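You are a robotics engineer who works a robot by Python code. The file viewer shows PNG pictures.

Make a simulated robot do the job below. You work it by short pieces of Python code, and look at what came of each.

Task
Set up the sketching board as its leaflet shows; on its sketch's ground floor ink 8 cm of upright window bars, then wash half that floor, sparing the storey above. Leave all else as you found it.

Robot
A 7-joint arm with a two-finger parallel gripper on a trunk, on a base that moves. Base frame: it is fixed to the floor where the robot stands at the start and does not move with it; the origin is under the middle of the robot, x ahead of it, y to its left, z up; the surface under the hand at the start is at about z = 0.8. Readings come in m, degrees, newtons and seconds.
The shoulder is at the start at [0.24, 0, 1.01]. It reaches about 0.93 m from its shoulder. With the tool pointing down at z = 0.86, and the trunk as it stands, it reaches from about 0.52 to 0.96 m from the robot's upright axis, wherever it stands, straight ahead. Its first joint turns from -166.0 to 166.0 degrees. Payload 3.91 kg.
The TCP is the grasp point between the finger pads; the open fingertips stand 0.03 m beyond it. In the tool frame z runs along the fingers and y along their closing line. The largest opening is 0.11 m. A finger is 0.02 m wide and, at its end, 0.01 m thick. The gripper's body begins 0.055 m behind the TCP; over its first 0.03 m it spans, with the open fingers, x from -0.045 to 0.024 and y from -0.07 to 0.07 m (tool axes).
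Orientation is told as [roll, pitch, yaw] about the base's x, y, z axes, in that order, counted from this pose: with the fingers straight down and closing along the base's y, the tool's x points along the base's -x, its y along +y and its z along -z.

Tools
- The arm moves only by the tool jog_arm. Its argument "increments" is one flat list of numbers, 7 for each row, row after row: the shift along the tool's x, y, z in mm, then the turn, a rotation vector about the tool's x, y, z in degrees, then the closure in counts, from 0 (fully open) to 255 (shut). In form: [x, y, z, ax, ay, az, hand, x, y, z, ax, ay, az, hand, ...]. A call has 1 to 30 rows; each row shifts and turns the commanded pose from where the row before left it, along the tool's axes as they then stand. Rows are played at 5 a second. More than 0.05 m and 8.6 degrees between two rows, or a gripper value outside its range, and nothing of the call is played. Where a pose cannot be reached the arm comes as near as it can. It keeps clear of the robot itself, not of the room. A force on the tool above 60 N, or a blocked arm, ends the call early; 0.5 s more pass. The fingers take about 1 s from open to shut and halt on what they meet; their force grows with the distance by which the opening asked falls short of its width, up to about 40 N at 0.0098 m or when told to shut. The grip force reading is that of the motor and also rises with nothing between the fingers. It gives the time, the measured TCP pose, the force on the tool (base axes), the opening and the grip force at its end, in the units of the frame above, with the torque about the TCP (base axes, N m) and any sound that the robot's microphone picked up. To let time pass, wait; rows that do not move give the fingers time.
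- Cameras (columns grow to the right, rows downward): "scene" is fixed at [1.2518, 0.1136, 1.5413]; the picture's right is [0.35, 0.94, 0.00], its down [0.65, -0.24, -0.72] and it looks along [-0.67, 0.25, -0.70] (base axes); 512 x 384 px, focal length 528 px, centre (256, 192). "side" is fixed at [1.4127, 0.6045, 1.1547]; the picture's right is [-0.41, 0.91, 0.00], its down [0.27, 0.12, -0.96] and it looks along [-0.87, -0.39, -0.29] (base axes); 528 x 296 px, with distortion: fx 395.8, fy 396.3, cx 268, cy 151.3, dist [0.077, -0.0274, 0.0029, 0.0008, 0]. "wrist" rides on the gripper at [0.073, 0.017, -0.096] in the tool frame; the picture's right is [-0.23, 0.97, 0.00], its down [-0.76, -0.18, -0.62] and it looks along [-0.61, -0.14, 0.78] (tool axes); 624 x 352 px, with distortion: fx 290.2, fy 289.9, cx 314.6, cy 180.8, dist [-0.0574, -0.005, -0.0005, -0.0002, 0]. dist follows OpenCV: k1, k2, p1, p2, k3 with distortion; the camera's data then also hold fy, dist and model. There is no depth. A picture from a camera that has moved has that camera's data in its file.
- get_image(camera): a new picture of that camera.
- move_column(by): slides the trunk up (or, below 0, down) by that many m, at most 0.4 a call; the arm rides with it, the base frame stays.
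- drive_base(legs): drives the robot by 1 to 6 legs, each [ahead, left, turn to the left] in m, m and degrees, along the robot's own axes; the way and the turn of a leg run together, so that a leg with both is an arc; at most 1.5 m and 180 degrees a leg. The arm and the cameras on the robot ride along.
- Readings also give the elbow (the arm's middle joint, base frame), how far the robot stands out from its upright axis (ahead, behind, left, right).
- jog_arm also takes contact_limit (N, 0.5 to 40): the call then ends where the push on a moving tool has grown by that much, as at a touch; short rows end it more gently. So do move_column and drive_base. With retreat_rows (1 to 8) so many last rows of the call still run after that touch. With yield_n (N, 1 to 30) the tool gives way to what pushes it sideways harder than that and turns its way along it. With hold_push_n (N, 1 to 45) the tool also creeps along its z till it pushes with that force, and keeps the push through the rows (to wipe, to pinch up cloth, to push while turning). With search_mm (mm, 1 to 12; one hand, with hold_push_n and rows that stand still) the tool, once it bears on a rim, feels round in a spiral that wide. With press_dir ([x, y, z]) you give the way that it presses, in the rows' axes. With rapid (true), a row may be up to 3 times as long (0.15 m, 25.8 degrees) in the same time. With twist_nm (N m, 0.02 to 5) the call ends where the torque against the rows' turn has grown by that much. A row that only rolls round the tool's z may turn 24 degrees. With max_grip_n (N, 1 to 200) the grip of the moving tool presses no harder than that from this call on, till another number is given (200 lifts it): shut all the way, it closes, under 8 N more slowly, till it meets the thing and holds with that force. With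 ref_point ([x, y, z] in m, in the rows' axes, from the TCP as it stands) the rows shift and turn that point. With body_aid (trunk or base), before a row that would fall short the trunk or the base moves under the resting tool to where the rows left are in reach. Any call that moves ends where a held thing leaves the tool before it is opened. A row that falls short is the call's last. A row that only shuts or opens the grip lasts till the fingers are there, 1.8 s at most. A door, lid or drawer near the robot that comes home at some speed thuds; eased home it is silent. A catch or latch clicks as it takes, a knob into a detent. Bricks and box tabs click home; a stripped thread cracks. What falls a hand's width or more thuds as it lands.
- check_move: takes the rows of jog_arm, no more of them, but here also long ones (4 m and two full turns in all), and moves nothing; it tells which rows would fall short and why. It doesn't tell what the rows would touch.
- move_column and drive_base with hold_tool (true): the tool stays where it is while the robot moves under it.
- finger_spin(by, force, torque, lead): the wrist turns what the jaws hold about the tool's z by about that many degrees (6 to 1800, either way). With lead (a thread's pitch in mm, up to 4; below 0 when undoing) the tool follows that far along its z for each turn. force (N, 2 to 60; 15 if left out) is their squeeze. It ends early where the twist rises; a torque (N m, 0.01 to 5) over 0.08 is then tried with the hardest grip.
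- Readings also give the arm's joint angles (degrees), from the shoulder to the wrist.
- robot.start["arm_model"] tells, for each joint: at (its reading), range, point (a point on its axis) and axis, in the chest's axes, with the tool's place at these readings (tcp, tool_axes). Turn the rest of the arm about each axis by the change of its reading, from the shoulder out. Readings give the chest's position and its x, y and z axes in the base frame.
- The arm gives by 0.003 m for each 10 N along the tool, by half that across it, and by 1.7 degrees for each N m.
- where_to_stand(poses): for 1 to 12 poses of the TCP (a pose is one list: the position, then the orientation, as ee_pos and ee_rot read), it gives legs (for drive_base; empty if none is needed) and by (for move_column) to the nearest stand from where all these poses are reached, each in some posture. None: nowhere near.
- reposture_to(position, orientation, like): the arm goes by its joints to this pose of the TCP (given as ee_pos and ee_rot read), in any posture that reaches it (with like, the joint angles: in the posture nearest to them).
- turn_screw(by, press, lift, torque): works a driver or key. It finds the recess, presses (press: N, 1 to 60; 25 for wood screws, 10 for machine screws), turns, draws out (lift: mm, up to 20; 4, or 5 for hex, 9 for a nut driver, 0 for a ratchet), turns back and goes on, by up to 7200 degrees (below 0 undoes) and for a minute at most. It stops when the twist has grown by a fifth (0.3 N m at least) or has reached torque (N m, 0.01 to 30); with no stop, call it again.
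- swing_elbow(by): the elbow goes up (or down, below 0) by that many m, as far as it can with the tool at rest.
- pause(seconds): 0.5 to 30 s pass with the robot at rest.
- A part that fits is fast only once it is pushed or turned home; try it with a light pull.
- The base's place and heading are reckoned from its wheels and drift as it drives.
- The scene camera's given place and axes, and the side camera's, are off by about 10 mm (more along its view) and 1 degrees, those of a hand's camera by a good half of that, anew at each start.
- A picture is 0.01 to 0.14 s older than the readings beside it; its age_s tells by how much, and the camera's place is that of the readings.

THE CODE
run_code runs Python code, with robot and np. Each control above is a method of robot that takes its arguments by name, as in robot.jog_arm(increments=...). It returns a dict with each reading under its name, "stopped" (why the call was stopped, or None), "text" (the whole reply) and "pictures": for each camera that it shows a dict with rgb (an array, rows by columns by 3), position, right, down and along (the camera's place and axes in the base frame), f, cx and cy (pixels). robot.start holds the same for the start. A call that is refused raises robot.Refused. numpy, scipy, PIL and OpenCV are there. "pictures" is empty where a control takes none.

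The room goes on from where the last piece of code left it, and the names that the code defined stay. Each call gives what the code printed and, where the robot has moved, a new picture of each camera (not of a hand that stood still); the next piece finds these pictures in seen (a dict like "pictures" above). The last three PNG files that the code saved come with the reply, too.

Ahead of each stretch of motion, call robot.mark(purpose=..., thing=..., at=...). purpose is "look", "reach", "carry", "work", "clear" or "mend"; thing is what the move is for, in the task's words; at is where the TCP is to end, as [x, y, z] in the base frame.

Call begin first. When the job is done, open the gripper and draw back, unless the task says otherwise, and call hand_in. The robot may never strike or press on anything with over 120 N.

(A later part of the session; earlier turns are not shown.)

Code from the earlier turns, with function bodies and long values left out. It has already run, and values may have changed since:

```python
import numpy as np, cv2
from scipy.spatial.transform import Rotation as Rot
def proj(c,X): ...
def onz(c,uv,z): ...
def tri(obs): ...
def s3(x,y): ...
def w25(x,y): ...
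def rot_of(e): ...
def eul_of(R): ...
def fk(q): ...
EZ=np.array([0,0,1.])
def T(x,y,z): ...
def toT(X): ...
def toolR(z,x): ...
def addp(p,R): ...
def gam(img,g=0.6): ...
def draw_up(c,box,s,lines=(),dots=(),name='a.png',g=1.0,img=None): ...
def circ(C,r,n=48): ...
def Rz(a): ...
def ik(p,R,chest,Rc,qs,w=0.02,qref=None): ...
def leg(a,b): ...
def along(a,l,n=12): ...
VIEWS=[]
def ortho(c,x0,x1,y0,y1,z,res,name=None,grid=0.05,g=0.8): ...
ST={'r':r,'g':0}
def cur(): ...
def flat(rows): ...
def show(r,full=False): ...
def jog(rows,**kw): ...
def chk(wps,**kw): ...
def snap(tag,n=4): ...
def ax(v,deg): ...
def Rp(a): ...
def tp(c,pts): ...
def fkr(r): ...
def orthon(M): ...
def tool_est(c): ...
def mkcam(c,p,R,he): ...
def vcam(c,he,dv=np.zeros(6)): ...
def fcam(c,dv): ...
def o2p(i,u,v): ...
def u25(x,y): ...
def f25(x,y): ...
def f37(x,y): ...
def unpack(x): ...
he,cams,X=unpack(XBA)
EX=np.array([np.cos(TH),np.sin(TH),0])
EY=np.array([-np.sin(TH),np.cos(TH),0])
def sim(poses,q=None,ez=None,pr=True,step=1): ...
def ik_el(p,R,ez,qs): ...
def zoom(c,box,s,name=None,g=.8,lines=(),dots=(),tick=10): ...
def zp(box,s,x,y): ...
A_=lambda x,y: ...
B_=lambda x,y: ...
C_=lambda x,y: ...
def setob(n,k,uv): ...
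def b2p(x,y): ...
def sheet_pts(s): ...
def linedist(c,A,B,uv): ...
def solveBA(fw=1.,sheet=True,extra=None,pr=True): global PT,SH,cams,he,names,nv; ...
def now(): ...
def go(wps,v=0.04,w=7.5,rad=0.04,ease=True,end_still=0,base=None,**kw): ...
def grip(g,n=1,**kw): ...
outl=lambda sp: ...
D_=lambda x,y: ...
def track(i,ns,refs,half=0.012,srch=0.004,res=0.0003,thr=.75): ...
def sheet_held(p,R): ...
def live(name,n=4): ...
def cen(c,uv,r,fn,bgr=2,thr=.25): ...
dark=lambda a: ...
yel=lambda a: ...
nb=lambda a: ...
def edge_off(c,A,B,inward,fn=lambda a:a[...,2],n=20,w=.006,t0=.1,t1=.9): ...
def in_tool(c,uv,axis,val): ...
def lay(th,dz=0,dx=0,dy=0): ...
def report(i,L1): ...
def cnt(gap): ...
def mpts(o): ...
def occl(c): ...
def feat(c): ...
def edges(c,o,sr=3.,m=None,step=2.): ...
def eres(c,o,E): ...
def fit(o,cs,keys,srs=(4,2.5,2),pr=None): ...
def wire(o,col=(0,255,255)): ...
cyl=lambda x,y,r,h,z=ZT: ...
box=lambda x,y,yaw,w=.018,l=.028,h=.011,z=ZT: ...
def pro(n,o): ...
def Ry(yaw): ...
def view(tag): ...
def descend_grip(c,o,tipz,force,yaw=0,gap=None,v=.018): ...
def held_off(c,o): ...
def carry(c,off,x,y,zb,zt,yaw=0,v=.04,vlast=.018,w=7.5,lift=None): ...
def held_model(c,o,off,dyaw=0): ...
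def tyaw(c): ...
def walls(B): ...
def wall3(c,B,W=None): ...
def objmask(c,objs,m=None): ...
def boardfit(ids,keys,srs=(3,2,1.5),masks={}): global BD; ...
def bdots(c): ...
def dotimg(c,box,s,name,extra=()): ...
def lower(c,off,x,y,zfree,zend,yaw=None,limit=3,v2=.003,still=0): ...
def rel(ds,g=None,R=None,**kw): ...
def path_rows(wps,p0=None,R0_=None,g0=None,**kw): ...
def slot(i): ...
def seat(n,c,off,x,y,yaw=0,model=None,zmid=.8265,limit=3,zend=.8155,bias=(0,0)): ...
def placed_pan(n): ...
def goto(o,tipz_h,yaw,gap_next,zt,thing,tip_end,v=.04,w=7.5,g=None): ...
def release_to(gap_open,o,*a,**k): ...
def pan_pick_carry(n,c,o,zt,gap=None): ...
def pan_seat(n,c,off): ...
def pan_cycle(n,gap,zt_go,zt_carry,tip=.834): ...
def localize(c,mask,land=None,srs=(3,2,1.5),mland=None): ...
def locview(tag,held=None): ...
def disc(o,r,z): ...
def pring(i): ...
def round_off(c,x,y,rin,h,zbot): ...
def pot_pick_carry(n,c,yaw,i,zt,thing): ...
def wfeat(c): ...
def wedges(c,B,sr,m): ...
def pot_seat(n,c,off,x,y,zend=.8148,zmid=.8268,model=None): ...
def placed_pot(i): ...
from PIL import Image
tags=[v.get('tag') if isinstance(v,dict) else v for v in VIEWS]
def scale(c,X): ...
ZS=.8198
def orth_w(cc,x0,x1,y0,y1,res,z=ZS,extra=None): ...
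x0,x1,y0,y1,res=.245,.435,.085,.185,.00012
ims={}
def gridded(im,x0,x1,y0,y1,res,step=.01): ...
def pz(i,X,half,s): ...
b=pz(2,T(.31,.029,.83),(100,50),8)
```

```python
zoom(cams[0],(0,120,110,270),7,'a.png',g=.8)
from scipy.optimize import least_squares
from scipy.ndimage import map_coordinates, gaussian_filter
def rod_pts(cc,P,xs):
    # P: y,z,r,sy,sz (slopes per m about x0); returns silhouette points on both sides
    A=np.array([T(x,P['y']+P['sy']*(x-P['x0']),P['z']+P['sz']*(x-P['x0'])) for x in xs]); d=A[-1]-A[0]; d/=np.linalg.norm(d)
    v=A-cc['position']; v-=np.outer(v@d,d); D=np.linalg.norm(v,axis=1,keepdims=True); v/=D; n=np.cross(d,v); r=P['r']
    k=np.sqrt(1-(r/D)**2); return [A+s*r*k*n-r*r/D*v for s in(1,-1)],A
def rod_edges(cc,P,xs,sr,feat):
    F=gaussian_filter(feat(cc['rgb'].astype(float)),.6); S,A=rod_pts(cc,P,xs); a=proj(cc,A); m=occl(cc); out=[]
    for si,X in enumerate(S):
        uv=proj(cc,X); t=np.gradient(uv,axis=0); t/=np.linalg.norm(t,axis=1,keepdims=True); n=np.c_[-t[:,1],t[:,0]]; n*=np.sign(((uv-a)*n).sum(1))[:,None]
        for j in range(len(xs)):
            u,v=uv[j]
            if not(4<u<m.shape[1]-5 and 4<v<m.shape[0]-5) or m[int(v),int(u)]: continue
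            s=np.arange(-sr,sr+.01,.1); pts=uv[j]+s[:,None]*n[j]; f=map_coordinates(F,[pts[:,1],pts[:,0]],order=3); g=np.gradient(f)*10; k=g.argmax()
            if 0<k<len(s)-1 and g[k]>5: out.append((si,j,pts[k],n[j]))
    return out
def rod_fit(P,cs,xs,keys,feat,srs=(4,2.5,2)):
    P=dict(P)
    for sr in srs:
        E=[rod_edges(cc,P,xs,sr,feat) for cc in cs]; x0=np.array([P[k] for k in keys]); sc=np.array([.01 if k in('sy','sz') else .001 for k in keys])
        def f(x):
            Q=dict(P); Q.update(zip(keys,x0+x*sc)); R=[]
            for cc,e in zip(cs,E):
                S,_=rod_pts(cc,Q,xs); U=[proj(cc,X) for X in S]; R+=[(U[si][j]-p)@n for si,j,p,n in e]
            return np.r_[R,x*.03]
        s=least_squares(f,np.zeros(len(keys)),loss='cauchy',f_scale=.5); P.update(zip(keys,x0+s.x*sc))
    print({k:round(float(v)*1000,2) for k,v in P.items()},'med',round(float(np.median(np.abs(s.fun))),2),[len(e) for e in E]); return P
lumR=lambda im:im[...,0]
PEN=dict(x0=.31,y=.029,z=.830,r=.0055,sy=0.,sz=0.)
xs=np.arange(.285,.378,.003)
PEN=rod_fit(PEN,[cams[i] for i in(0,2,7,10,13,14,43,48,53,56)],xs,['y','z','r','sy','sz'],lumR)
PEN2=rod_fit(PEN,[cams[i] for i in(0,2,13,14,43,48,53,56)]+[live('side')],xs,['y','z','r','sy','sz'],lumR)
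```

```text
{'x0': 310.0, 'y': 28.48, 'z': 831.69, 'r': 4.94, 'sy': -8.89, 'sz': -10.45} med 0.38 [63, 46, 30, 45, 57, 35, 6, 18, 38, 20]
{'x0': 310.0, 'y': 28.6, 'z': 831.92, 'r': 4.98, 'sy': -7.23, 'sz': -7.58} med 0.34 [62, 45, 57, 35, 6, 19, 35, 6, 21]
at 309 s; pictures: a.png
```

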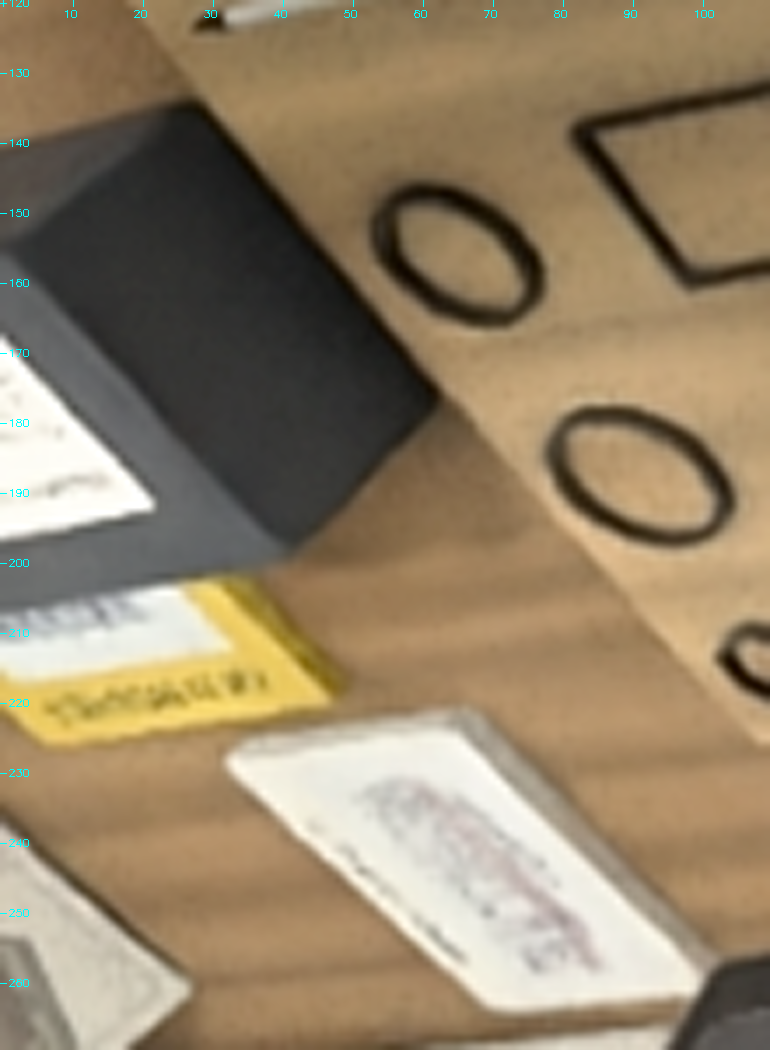

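```python
for i,uvs in ((14,[(50,194),(110,252)]),(2,[(145,104),(174,158)])):
    for uv in uvs: print(i,[np.round(toT(np.ravel(onz(cams[i],uv,z)))*1000,1) for z in(.827,.831)])
Rg=Rp(45); pg=T(.309,.0285,.8318)-.024*Rg[:,2]
p0,Ra=now(); a=p0.copy(); a[2]=.918
W=[(a,Ra,ST['g'],.022),(T(.44,.08,.918),Rp(27),cnt(.028),.04),(pg+.05*EZ,Rg,cnt(.028),.035),(pg+.026*EZ,Rg,cnt(.028),.018)]
rows,ps=path_rows(W,p0,Ra,rad=.025,w=7.5); print(len(rows)); print(robot.check_move(increments=flat(rows))['text'][:600])
tipT=np.array([.043,0,.067])
W2=W+[(pg,Rg,255,.018),(pg+.05*EZ,Rg,255,.03),(T(.384,.11,.83)-Rp(-25)@tipT,Rp(-25),255,.04),(T(.275,.11,.82)-Rp(-25)@tipT,Rp(-25),255,.04)]
rows2,ps2=path_rows(W2,p0,Ra,rad=.02,w=7.5); print(len(rows2)); sim(ps2)
```

```text
14 [array([280.7,  32.9, 827. ]), array([278.5,  38.6, 831. ])]
14 [array([341.8,  33.1, 827. ]), array([337.7,  38.8, 831. ])]
2 [array([280.8,  36.4, 827. ]), array([279.5,  39.2, 831. ])]
2 [array([341.8,  34.5, 827. ]), array([339.5,  37.3, 831. ])]
13
every row is in reach
29
0 [  79  101 -106  101  -82   73  -68] 0.0 el [ 0.7  -0.15  1.19] wr [0.6  0.19 1.09]
1 [  79  103 -104  101  -80   74  -68] 0.0 el [ 0.7  -0.15  1.2 ] wr [0.6  0.19 1.11]
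2 [  81  103 -102  104  -77   75  -68] 0.0 el [ 0.7  -0.16  1.21] wr [0.59 0.18 1.12]
3 [  83  102 -100  109  -74   74  -66] 0.0 el [ 0.7  -0.17  1.2 ] wr [0.58 0.16 1.12]
4 [ 86 101 -99 114 -72  72 -64] 0.0 el [ 0.71 -0.19  1.19] wr [0.57 0.14 1.12]
5 [ 88  99 -98 119 -70  70 -62] 0.0 el [ 0.71 -0.2   1.18] wr [0.56 0.11 1.11]
6 [ 91  96 -97 124 -68  68 -61] 0.0 el [ 0.72 -0.22  1.16] wr [0.54 0.09 1.11]
7 [ 92  94 -98 128 -67  65 -59] 0.0 el [ 0.72 -0.23  1.15] wr [0.53 0.07 1.1 ]
8 [ 93  91 -99 131 -67  62 -58] 0.0 el [ 0.72 -0.23  1.13] wr [0.51 0.06 1.08]
9 [  93   88 -101  134  -67   58  -56] 0.0 el [ 0.72 -0.23  1.11] wr [0.49 0.05 1.07]
10 [  93   85 -103  137  -68   55  -55] 0.0 el [ 0.72 -0.23  1.09] wr [0.48 0.03 1.05]
11 [  93   84 -106  137  -70   53  -55] 0.0 el [ 0.72 -0.23  1.08] wr [0.47 0.03 1.03]
12 [  93   83 -109  136  -72   52  -56] 0.0 el [ 0.72 -0.23  1.07] wr [0.47 0.03 1.01]
13 [  93   82 -111  136  -74   51  -57] 0.0 el [ 0.72 -0.23  1.06] wr [0.47 0.03 1.  ]
14 [  93   83 -108  137  -72   52  -56] 0.0 el [ 0.72 -0.23  1.07] wr [0.47 0.03 1.02]
15 [  93   84 -105  138  -69   53  -55] 0.0 el [ 0.72 -0.23  1.08] wr [0.47 0.03 1.04]
16 [  89   89 -102  138  -72   54  -48] 0.0 el [ 0.72 -0.21  1.12] wr [0.46 0.04 1.06]
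17 [  85   94 -101  138  -75   56  -43] 0.0 el [ 0.71 -0.19  1.15] wr [0.44 0.05 1.08]
18 [  82   98 -100  137  -78   58  -38] 0.0 el [ 0.7  -0.16  1.17] wr [0.43 0.05 1.09]
19 [  78  102 -100  137  -80   61  -33] 0.0 el [ 0.69 -0.14  1.2 ] wr [0.41 0.06 1.1 ]
20 [  74  106 -101  136  -82   64  -29] 0.0 el [ 0.68 -0.12  1.22] wr [0.39 0.07 1.11]
21 [  69  109 -102  134  -83   67  -26] 0.0 el [ 0.66 -0.1   1.24] wr [0.37 0.08 1.11]
22 [  65  112 -104  133  -85   71  -23] 0.0 el [ 0.64 -0.08  1.25] wr [0.35 0.09 1.11]
23 [  60  114 -106  131  -86   75  -20] 0.0 el [ 0.62 -0.06  1.27] wr [0.34 0.1  1.11]
24 [  55  116 -109  129  -87   80  -18] 0.0 el [ 0.6  -0.04  1.27] wr [0.32 0.1  1.1 ]
25 [  50  116 -111  127  -87   83  -15] 0.0 el [ 0.58 -0.02  1.27] wr [0.29 0.11 1.09]
26 [  44  114 -111  126  -85   84  -11] 0.0 el [0.55 0.01 1.27] wr [0.25 0.11 1.09]
27 [  37  113 -111  123  -84   86   -7] 0.0 el [0.53 0.03 1.26] wr [0.22 0.11 1.09]
28 [  35  112 -111  122  -83   86   -6] 0.0 el [0.51 0.04 1.25] wr [0.2  0.11 1.08]
at 309 s; pictures: scene, wrist, side
```

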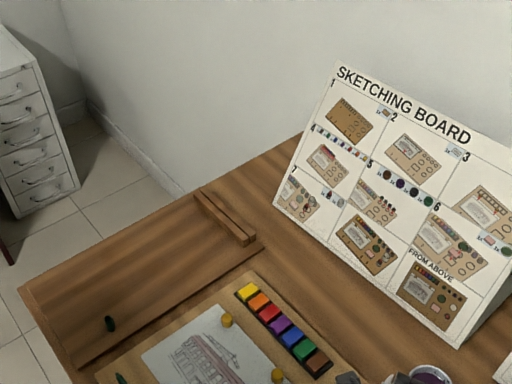

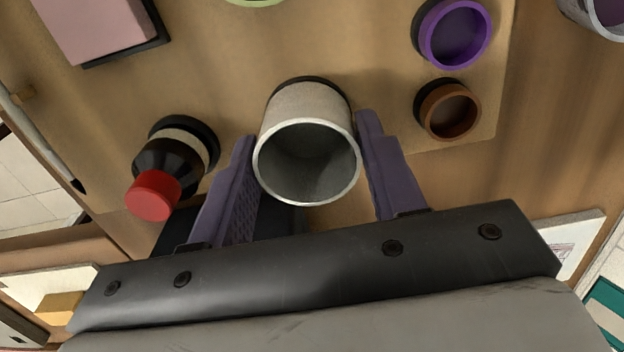

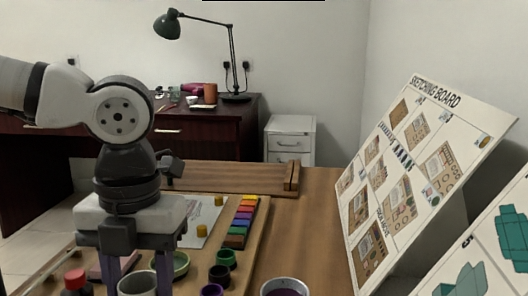

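```python
p0,Ra=now(); robot.mark(purpose='clear',thing='cup',at=list(p0+.046*EZ)); grip(cnt(.060))
p0,Ra=now(); a=p0.copy(); a[2]=.920
robot.mark(purpose='reach',thing='pen',at=list(pg)); ST['thing']='pen'
W=[(a,Ra,ST['g'],.022),(T(.44,.08,.920),Rp(25),cnt(.028),.04),(pg+.05*EZ,Rg,cnt(.028),.035),(pg+.028*EZ,Rg,cnt(.028),.016)]
rows,ps=path_rows(W,p0,Ra,rad=.018,w=7.5); ST['aim']=ps[-1]; r=jog(rows)
c=view('pen')
Image.fromarray(gam(c['rgb'],.8)).resize((1560,880),Image.LANCZOS).save('a.png')
```

```text
t 310.1 T [598.3 187.4 872.2] z [ 0.002  0.    -1.   ] x [-1.    -0.005 -0.002] F [-0.1, 0.6, 0.3] gap 0.0598 gf 0.0 q [  78  100 -107  101  -82   72  -68] el [ 0.7  -0.14  1.18]  
    mean force: [0.14, 0.05, 0.05] | joints allow a turn about the tool's z of: [250.0, -100.0]
t 313.9 T [326.3  28.3 874.6] z [-0.707  0.008 -0.707] x [-0.707 -0.004  0.707] F [-0.3, -0.6, 0.7] gap 0.0296 gf 0.0 q [  93   83 -108  137  -73   52  -56] el [ 0.72 -0.23  1.07]  
    joints allow a turn about the tool's z of: [230.0, -120.0]
at 314 s; pictures: scene, wrist, side, a.png
```

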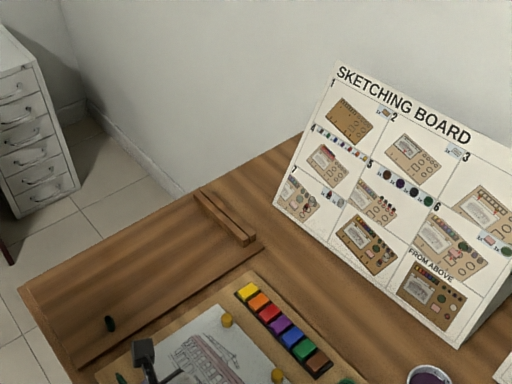

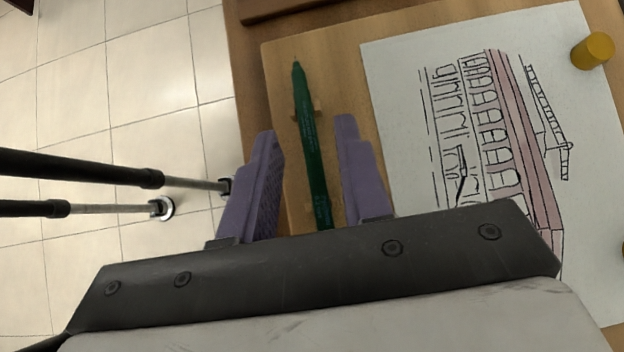

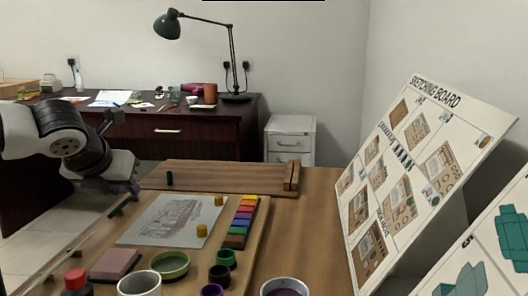

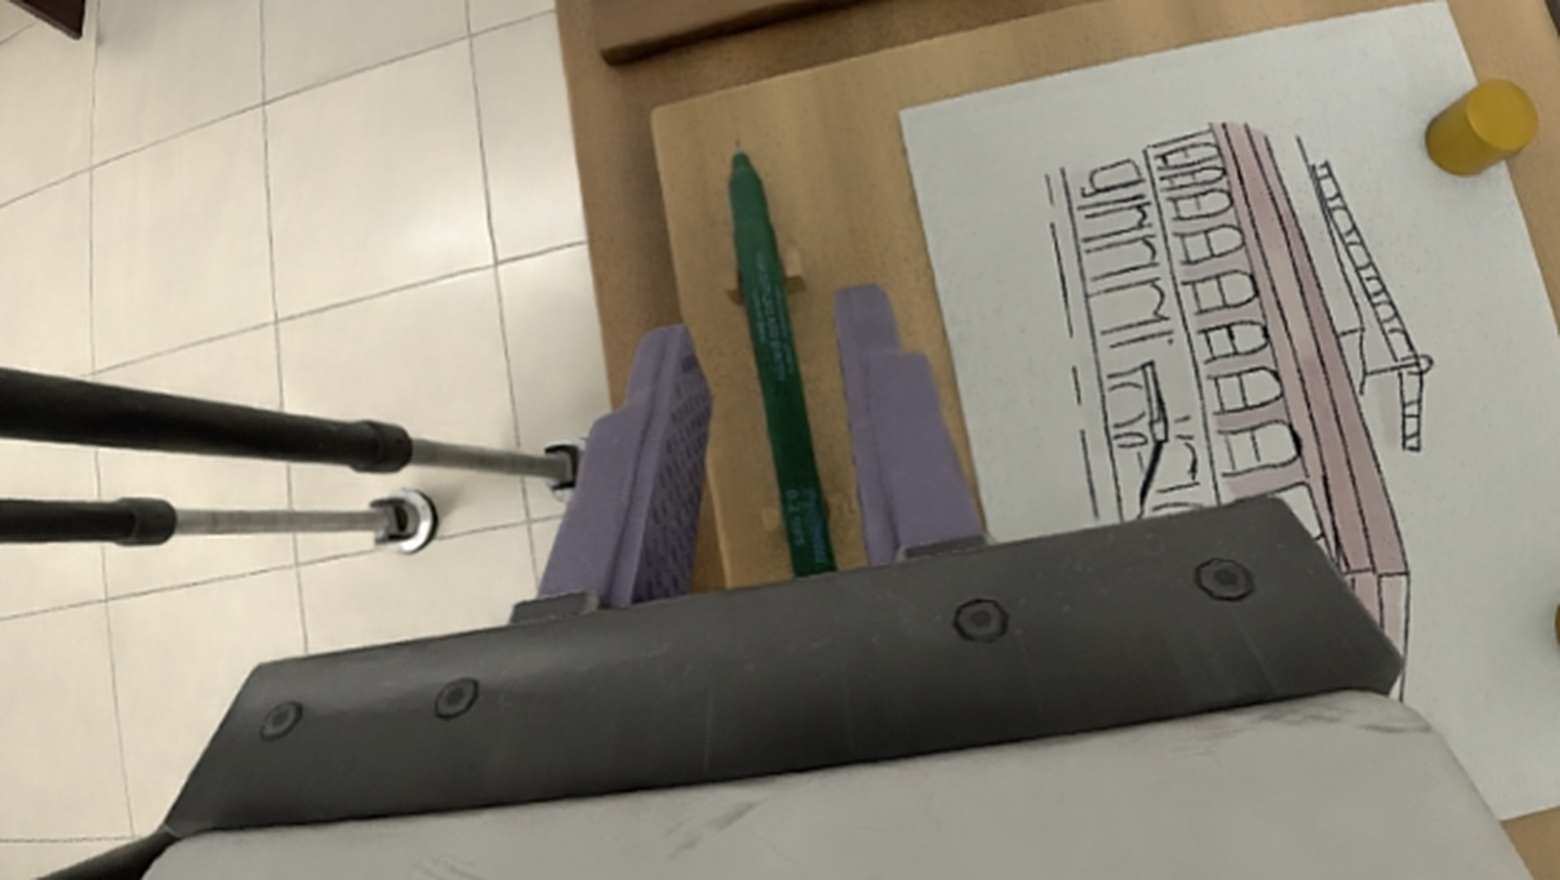

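```python
RX0,RX1,RY0,RY1,RR=.235,.445,.065,.190,.0002
def dark(im,res=RR):
    g=im.mean(2).astype(np.float32) if im.ndim==3 else im
    k=int(.004/res)|1; bg=cv2.morphologyEx(g,cv2.MORPH_CLOSE,cv2.getStructuringElement(cv2.MORPH_ELLIPSE,(k,k))); bg=cv2.GaussianBlur(bg,(0,0),2)
    return np.clip(1-g/np.maximum(bg,1),0,1)
acc=0;wsum=0;accD=0; offs={}
def okm(ok): return cv2.erode(ok,np.ones((21,21),np.uint8))
im,ok,w=orth_w(cams[43],RX0,RX1,RY0,RY1,RR); D0=dark(im); ok0=okm(ok)
def shift_of(D,ok,D0,ok0):
    m=ok*ok0; m[:, :int(.02/RR)]=0; m[:,-int(.02/RR):]=0; m[-int(.02/RR):]=0; m[:int(.008/RR)]=0
    a=cv2.GaussianBlur(D,(0,0),2)*m; b=cv2.GaussianBlur(D0,(0,0),2)*m
    cc=cv2.matchTemplate(a,b[15:-15,15:-15],cv2.TM_CCORR_NORMED); j,i=np.unravel_index(cc.argmax(),cc.shape); return (i-15),(j-15),cc.max()
for i in (13,14,18,19,22,29,31,36,38,41,43,46,48,51,53,95+4):
    if i>=len(cams): continue
    im,ok,w=orth_w(cams[i],RX0,RX1,RY0,RY1,RR); D=dark(im); o=okm(ok); sx,sy,q=shift_of(D,o,D0,ok0); offs[i]=(sx*RR,-sy*RR); print(i,VIEWS[i]['tag'],round(sx*RR*1000,1),round(-sy*RR*1000,1),round(q,2))
print(len(cams),len(VIEWS))
i=len(VIEWS)-1; im,ok,w=orth_w(cams[i],RX0,RX1,RY0,RY1,RR); print(shift_of(dark(im),okm(ok),D0,ok0))
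zoom(c,(265,40,345,150),9,'a.png',g=.7)
```

```text
13 pin1h 0.0 -0.2 0.97
14 pin1d 0.2 -0.2 0.98
18 pin2h -0.2 0.2 0.97
19 pin2d 0.0 0.0 0.97
22 brownh -0.2 0.2 0.97
29 greenh -0.2 0.2 0.98
31 greens 0.0 0.2 0.98
36 blueh 0.0 -0.2 0.98
38 blues 0.0 0.0 0.98
41 purpleh 0.0 0.0 0.98
43 purples 0.0 0.0 1.0
46 redh 0.0 0.2 0.98
48 reds 0.0 0.0 0.98
51 orangeh 0.0 0.0 0.97
53 oranges 0.2 0.0 0.98
99 cups -3.0 3.0 0.0
103 101
(np.int64(-5), np.int64(-1), np.float32(0.9729256))
at 314 s; pictures: a.png
```

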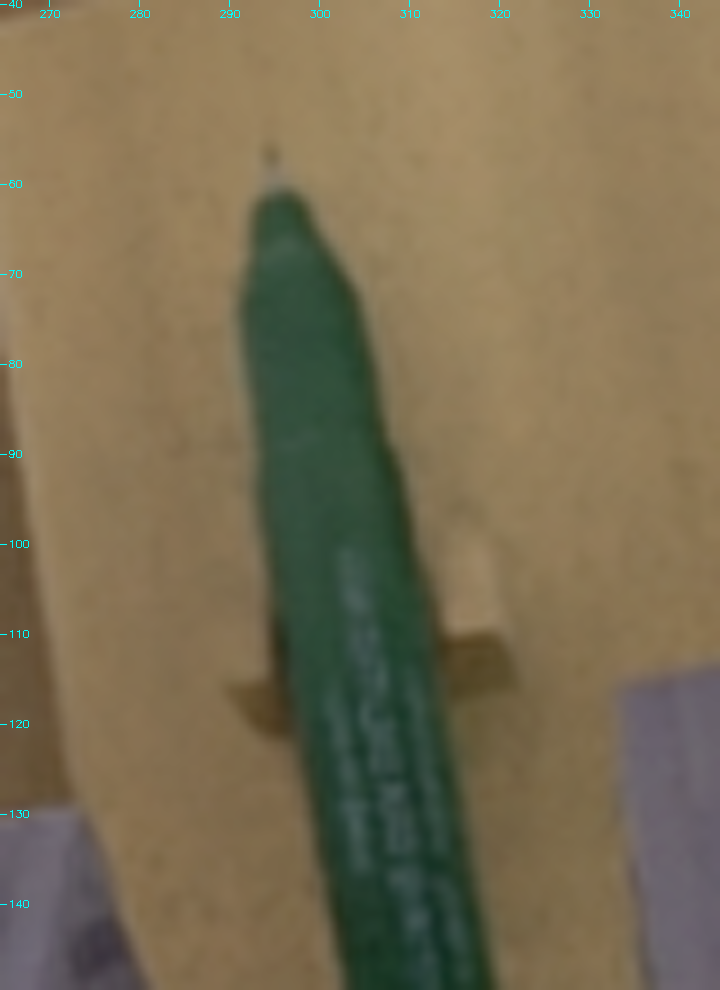

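```python
acc=0;wsum=0;accD=0
for i in (13,14,18,19,22,29,31,36,38,41,43,46,48,51,53):
    sx,sy=offs[i]; im,ok,w=orth_w(cams[i],RX0+sx,RX1+sx,RY0+sy,RY1+sy,RR); o=cv2.GaussianBlur(okm(ok),(0,0),3)*ok; ww=o*w**3
    paper=np.median(im[(okm(ok)>0)&(im.mean(2)>110)].reshape(-1,3),axis=0)
    acc=acc+im/paper*200*ww[...,None]; accD=accD+dark(im)*ww; wsum=wsum+ww
MOS=acc/np.maximum(wsum,1e-9)[...,None]; MD=accD/np.maximum(wsum,1e-9)
gx,gy=np.meshgrid(RX0+np.arange(MD.shape[1])*RR,RY1-np.arange(MD.shape[0])*RR)
INK=(gx>.26)&(gx<.421)&(gy>.086)&(gy<.184)
MDs=cv2.GaussianBlur((MD*INK).astype(np.float32),(0,0),2.0)
sel=(cv2.dilate((MDs>.10).astype(np.uint8),np.ones((7,7),np.uint8))>0)&INK; sel[1::3]=False; sel[2::3]=False; sel[:,1::3]=False; sel[:,2::3]=False
SP=T(0,0,ZS)+gx[sel][:,None]*EX+gy[sel][:,None]*EY; SV=MDs[sel]; print(len(SP))
def sk_loc(c,extra=None,pr=True):
    g=c['rgb'].mean(2).astype(np.float32); bg=cv2.GaussianBlur(cv2.morphologyEx(g,cv2.MORPH_CLOSE,cv2.getStructuringElement(cv2.MORPH_ELLIPSE,(7,7))),(0,0),1); D=np.clip(1-g/np.maximum(bg,1),0,1)
    m=occl(c) if extra is None else (occl(c)|extra); m=cv2.dilate(m.astype(np.uint8),np.ones((9,9),np.uint8)); m[:5]=1;m[-5:]=1;m[:,:5]=1;m[:,-5:]=1
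    uv=proj(c,SP); ok=(uv[:,0]>0)&(uv[:,0]<623)&(uv[:,1]>0)&(uv[:,1]<351)&((SP-c['position'])@c['along']>.03); ok[ok]=m[uv[ok,1].astype(int),uv[ok,0].astype(int)]==0
    P,V=SP[ok],SV[ok]; us=np.array([.001]*3+[np.radians(.15)]*3); x=np.zeros(6)
    if len(P)<200: print('  sketch not seen'); return c
    cam_=lambda d:mkcam(c,c['tp']+d[:3],Rot.from_rotvec(d[3:]).as_matrix()@c['tR'],he)
    for sg in (1.6,.8,.5):
        Ds=cv2.GaussianBlur(D,(0,0),sg)
        def f(d):
            u=proj(cam_(d*us),P); a=map_coordinates(Ds,[u[:,1],u[:,0]],order=1); a=a-a.mean(); b=V-V.mean()
            return np.r_[(a/a.std()-b/b.std())*30/np.sqrt(len(P)),d*.7]
        s=least_squares(f,x,diff_step=None,x_scale=1.,jac='3-point',max_nfev=25,method='trf'); x=s.x
    Bm=np.array([EX,EY,EZ]); q=1-(s.fun[:-6]**2).sum()/900/2
    if pr: print('  sk',len(P),np.round(np.r_[Bm@x[:3],.15*Bm@x[3:]],2),'ncc',round(q,2))
    return cam_(x*us)
c=sk_loc(c); cams[len(VIEWS)-1]=c; cPen=c
PEN=rod_fit(PEN,[c,c]+[cams[i] for i in(2,13,14,43,48,53)],np.arange(.275,.378,.003),['y','z','r','sy','sz'],lumR)
for uv in ((294.5,55.6),(295.3,60.7)): print(np.round(toT(np.ravel(onz(c,uv,PEN['z']+PEN['sz']*(.247-.31))))*1000,2))
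print('tp',np.round(toT(c['tp'])*1000,2))
Image.fromarray(gridded(cv2.resize(MOS,None,fx=1.5,fy=1.5,interpolation=cv2.INTER_CUBIC),RX0,RX1,RY0,RY1,RR/1.5)).save('a.png')
S,A=rod_pts(c,PEN,np.arange(.246,.35,.004)); zoom(c,(250,40,380,240),5,'b.png',g=.7,lines=[(S[0],(0,255,255)),(S[1],(0,255,255))])
```

```text
22649
  sk 13759 [ 0.82  0.39 -0.87 -0.03  0.11 -0.01] ncc 0.98
{'x0': 310.0, 'y': 27.75, 'z': 831.22, 'r': 5.02, 'sy': 1.82, 'sz': 1.42} med 0.33 [51, 51, 53, 63, 36, 6, 19, 34]
[245.13  27.81 831.13]
[248.64  27.74 831.13]
tp [326.47  28.94 872.64]
at 314 s; pictures: a.png, b.png
```

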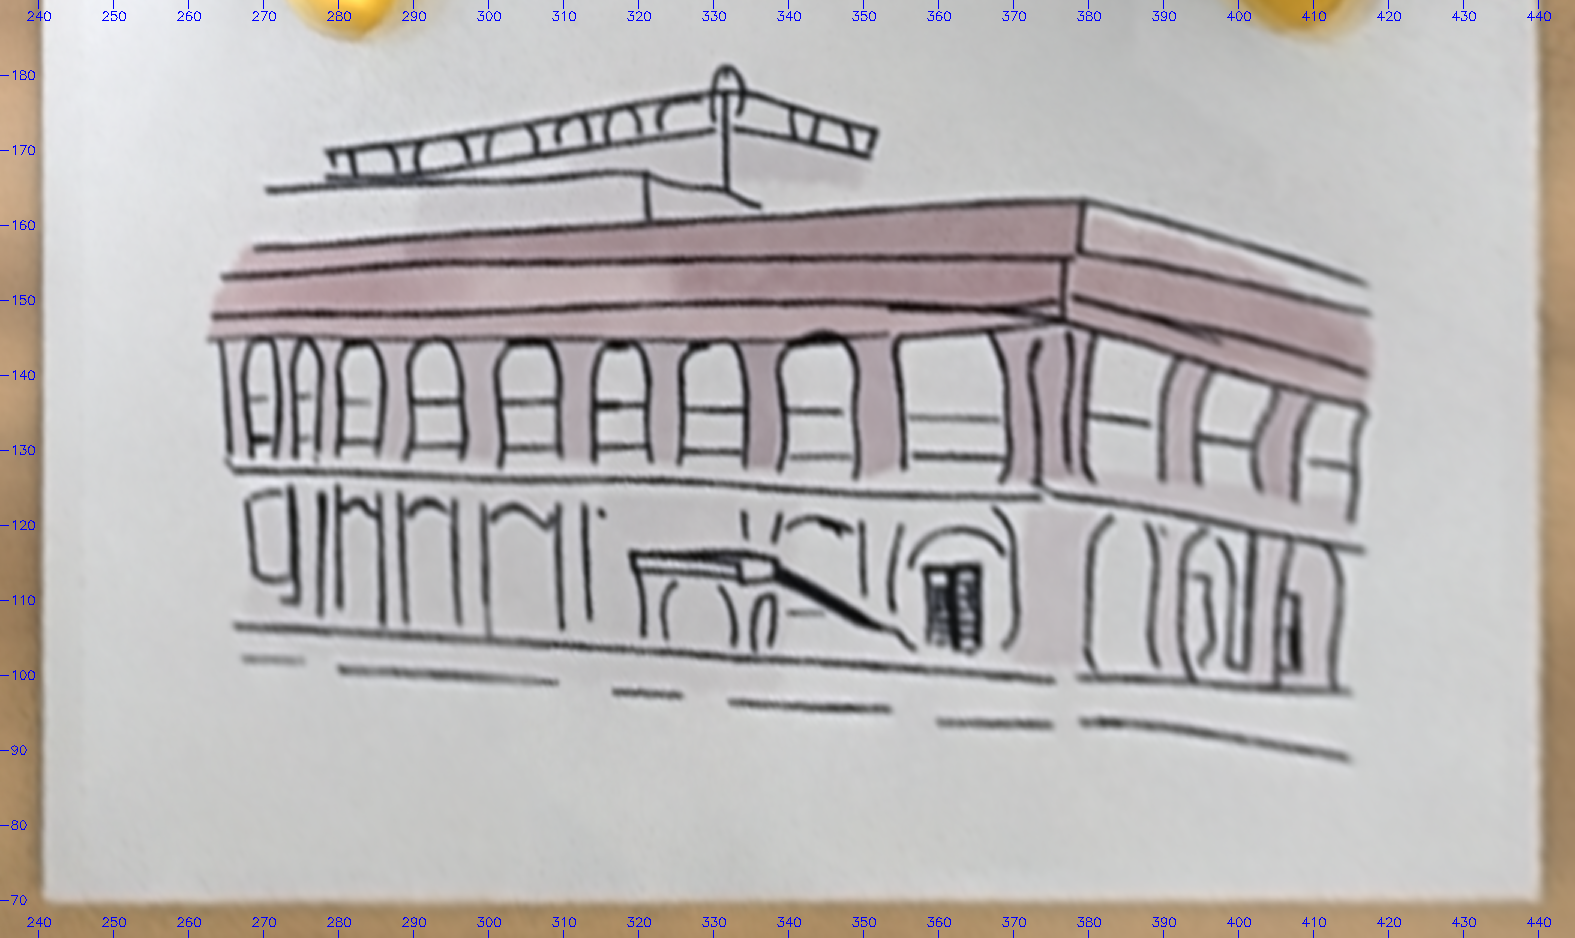

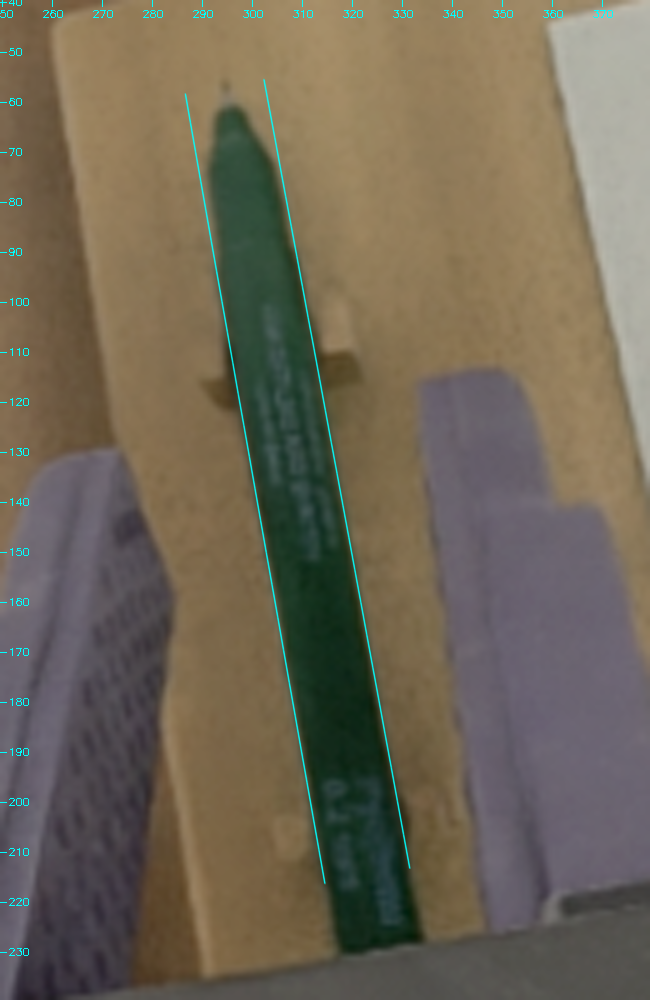

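```python
pg=T(.309,PEN['y'],PEN['z'])-.0243*Rg[:,2]
robot.mark(purpose='reach',thing='pen',at=list(pg))
rows,ps=path_rows([(pg+.012*EZ,Rg,ST['g'],.006),(pg,Rg,ST['g'],.005)],c['tp'],c['tR'],rad=.004); ST['aim']=ps[-1]
r=jog(rows,contact_limit=4)
c=sk_loc(view('penlow')); cams[len(VIEWS)-1]=c
print('tp-goal',np.round((toT(c['tp'])-toT(pg))*1000,2),'pen in tool',np.round(c['tR'].T@(T(.309,PEN['y'],PEN['z'])-c['tp'])*1000,2),'dir',np.round(c['tR'].T@-EX,3))
inT=c['tR'].T@(T(.309,PEN['y'],PEN['z'])-c['tp'])
if not r['stopped'] and abs(inT[1])<.0016 and abs(inT[2]-.0243)<.002:
    r=grip(255,max_grip_n=30); c=sk_loc(view('peng')); cams[len(VIEWS)-1]=c
Image.fromarray(gam(c['rgb'],.8)).resize((1560,880),Image.LANCZOS).save('a.png')
zoom(live('side'),(80,150,180,230),10,'b.png',g=.7)
```

```text
t 315.8 T [326.7  26.9 849.9] z [-0.705 -0.002 -0.71 ] x [-0.71   0.004  0.705] F [-0.2, 0.2, 0.1] gap 0.0296 gf 0.1 q [  93   81 -112  135  -75   51  -57] el [ 0.71 -0.23  1.06]  
    joints allow a turn about the tool's z of: [310.0, -120.0]
  sk 15189 [-0.02 -0.16 -0.45 -0.03  0.18 -0.04] ncc 0.97
tp-goal [ 0.02 -0.6   0.78] pen in tool [-0.53  0.65 24.87] dir [ 0.707 -0.002  0.707]
t 317.7 T [326.8  26.9 849.9] z [-0.705 -0.002 -0.71 ] x [-0.71   0.004  0.705] F [0.0, -0.1, 0.4] gap 0.009 gf 26.5 q [  93   81 -112  135  -75   51  -57] el [ 0.71 -0.23  1.06]  
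    mean force: [-0.05, -0.23, 0.07] | joints allow a turn about the tool's z of: [310.0, -120.0]
  sk 15208 [-0.08 -0.13 -0.46 -0.04  0.18 -0.04] ncc 0.97
at 318 s; pictures: scene, wrist, side, a.png, b.png
```

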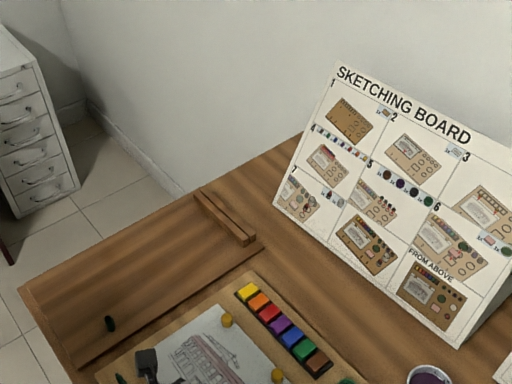

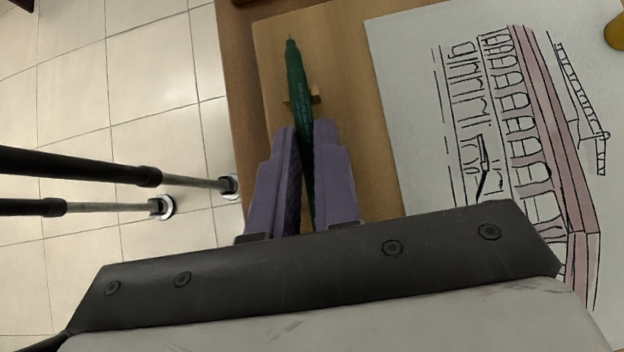

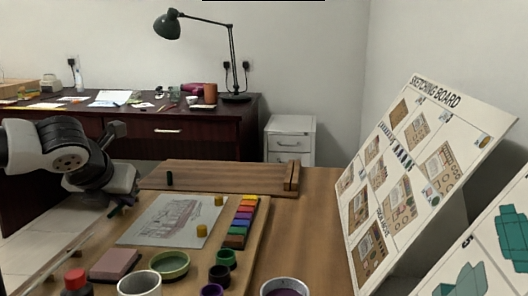

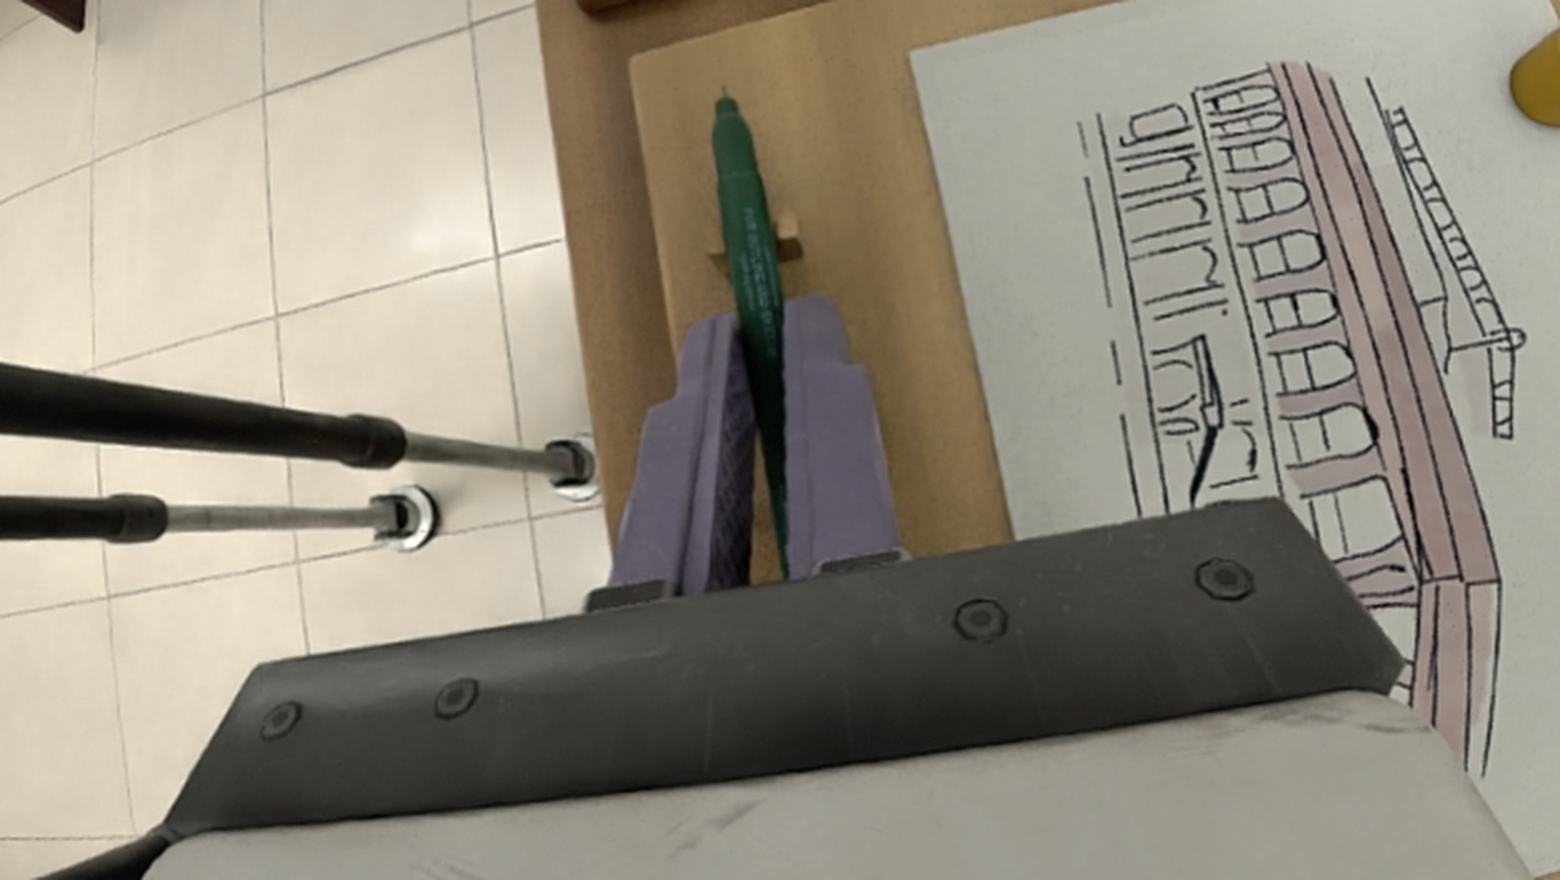

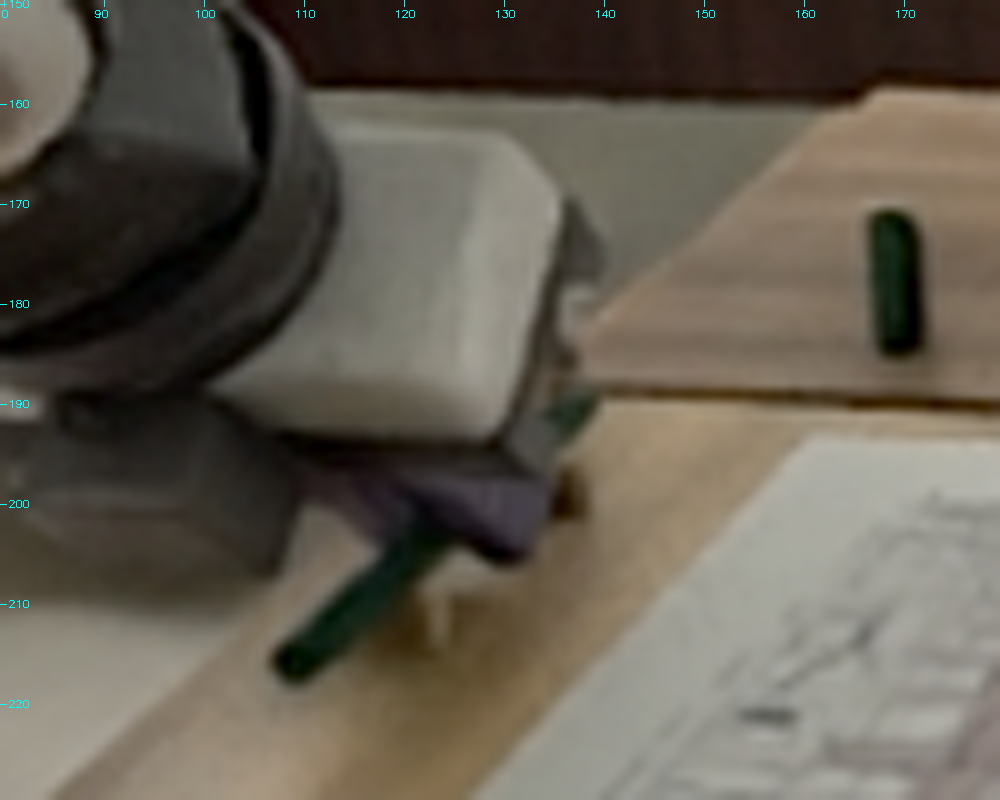

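```python
cPg=c; cPl=cams[len(VIEWS)-2]
a=zoom(cPl,(275,25,310,60),20,None,g=.7,tick=5); b=zoom(cPg,(275,25,310,60),20,None,g=.7,tick=5); Image.fromarray(np.hstack([a,b])).save('a.png')
Pl=rod_fit(PEN,[cPl],np.arange(.272,.34,.002),['y','sy','r'],lumR)
Pg=rod_fit(PEN,[cPg],np.arange(.272,.30,.001),['y','r'],lumR)
```

```text
{'x0': 310.0, 'y': 27.76, 'z': 831.22, 'r': 5.01, 'sy': 0.09, 'sz': 1.42} med 0.19 [65]
{'x0': 310.0, 'y': 27.26, 'z': 831.22, 'r': 5.16, 'sy': 1.82, 'sz': 1.42} med 0.25 [38]
at 318 s; pictures: a.png
```

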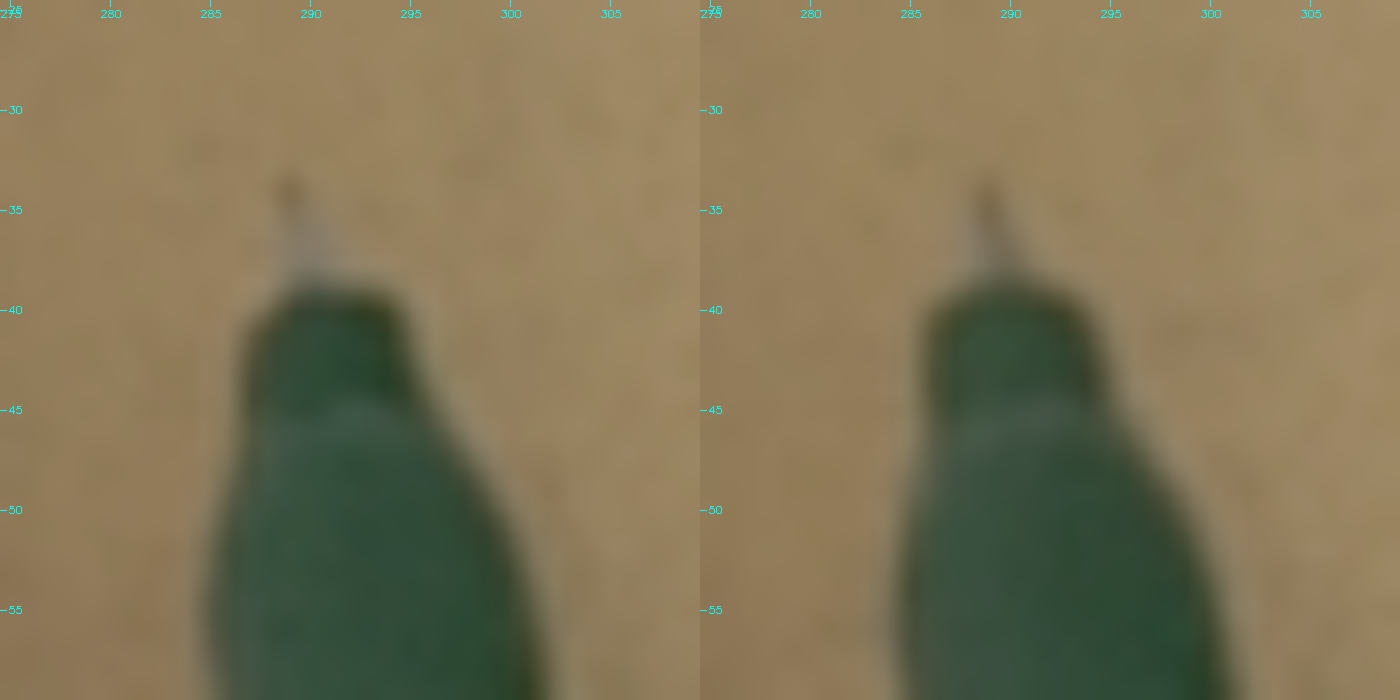

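```python
nib=np.ravel(onz(cPg,(288.7,33.3),.8313)); tipT=cPg['tR'].T@(nib-cPg['tp']); print(np.round(toT(nib)*1000,2),np.round(tipT*1000,2))
def tip_rows(wps,p0,Ra,tip,end_still=0,**kw):
    """wps give the tip's places; rows are for the TCP"""
    rows,ps=path_rows(wps,p0+Ra@tip,Ra,end_still=end_still,**kw); out=[];p,R=p0,Ra;P=[]
    for (q,Rn),row in zip(ps,rows):
        pn=q-Rn@tip; out.append(np.r_[R.T@(pn-p)*1000,row[3:]]); p,R=pn,Rn; P.append((p,R))
    out+=list(rows[len(ps):]); ST['aim']=P[-1]; return np.array(out),P
RW=Rp(-25)
BARS=[(.3861,.1190,.1015),(.3823,.1020,.1190),(.3066,.1208,.1060),(.3029,.1063,.1213),(.2923,.1222,.1068),(.2830,.1073,.1215)]
print(sum(abs(b[1]-b[2]) for b in BARS))
x,ya,yb=BARS[0]
robot.mark(purpose='carry',thing='pen',at=list(T(x,ya,ZS+.009)-RW@tipT))
W=[(nib+.028*EZ,cPg['tR'],255,.012),(T(x-.004,ya-.002,ZS+.03),RW,255,.03),(T(x,ya,ZS+.009),RW,255,.008)]
rows,P=tip_rows(W,cPg['tp'],cPg['tR'],tipT,rad=.012,w=7.); print(len(rows),np.abs(rows[:,:3]).max())
r=jog(rows)
def pen_mask(c,tip,axis,L=.14,r=.007):
    m=np.zeros(c['rgb'].shape[:2],np.uint8)
    for s in np.arange(0,L,.002):
        X=c['tp']+c['tR']@(tip-axis*s); d=(X-c['position'])@c['along']
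        if d<.03: continue
        u=proj(c,X)[0]; cv2.circle(m,(int(round(u[0])),int(round(u[1]))),int(min(r,.002+s*.5)/d*290)+1,1,-1)
    return m
penA=cPg['tR'].T@-EX
def pview(tag,tip=None,axis=None):
    tip=tipT if tip is None else tip; axis=penA if axis is None else axis
    c=view(tag); c=sk_loc(c,pen_mask(c,tip,axis)); cams[len(VIEWS)-1]=c; print('  tip',np.round(toT(c['tp']+c['tR']@tip)*1000,2)); return c
c=pview('w0')
Image.fromarray(gam(c['rgb'],.8)).resize((1560,880),Image.LANCZOS).save('a.png')
zoom(c,(255,10,325,70),14,'b.png',g=.8,tick=5)
zoom(live('side'),(110,170,210,250),10,'c.png',g=.8,dots=[(c['tp']+c['tR']@tipT,(255,0,0))])
```

```text
[245.29  27.53 831.3 ] [44.66  0.24 69.84]
0.09389999999999998
17 12.982406572852108
t 321.6 T [395.7 119.3 912.1] z [ 0.426  0.005 -0.905] x [-0.905 -0.    -0.426] F [-0.4, -0.6, -0.3] gap 0.009 gf 26.6 q [  55  108 -105  127  -92   92  -18] el [ 0.61 -0.02  1.23]  
    joints allow a turn about the tool's z of: [190.0, -150.0]
  sk 4063 [-0.02 -0.44  0.82 -0.02  0.07 -0.04] ncc 0.96
  tip [384.95 119.13 830.08]
at 322 s; pictures: scene, wrist, side, a.png, b.png, c.png
```

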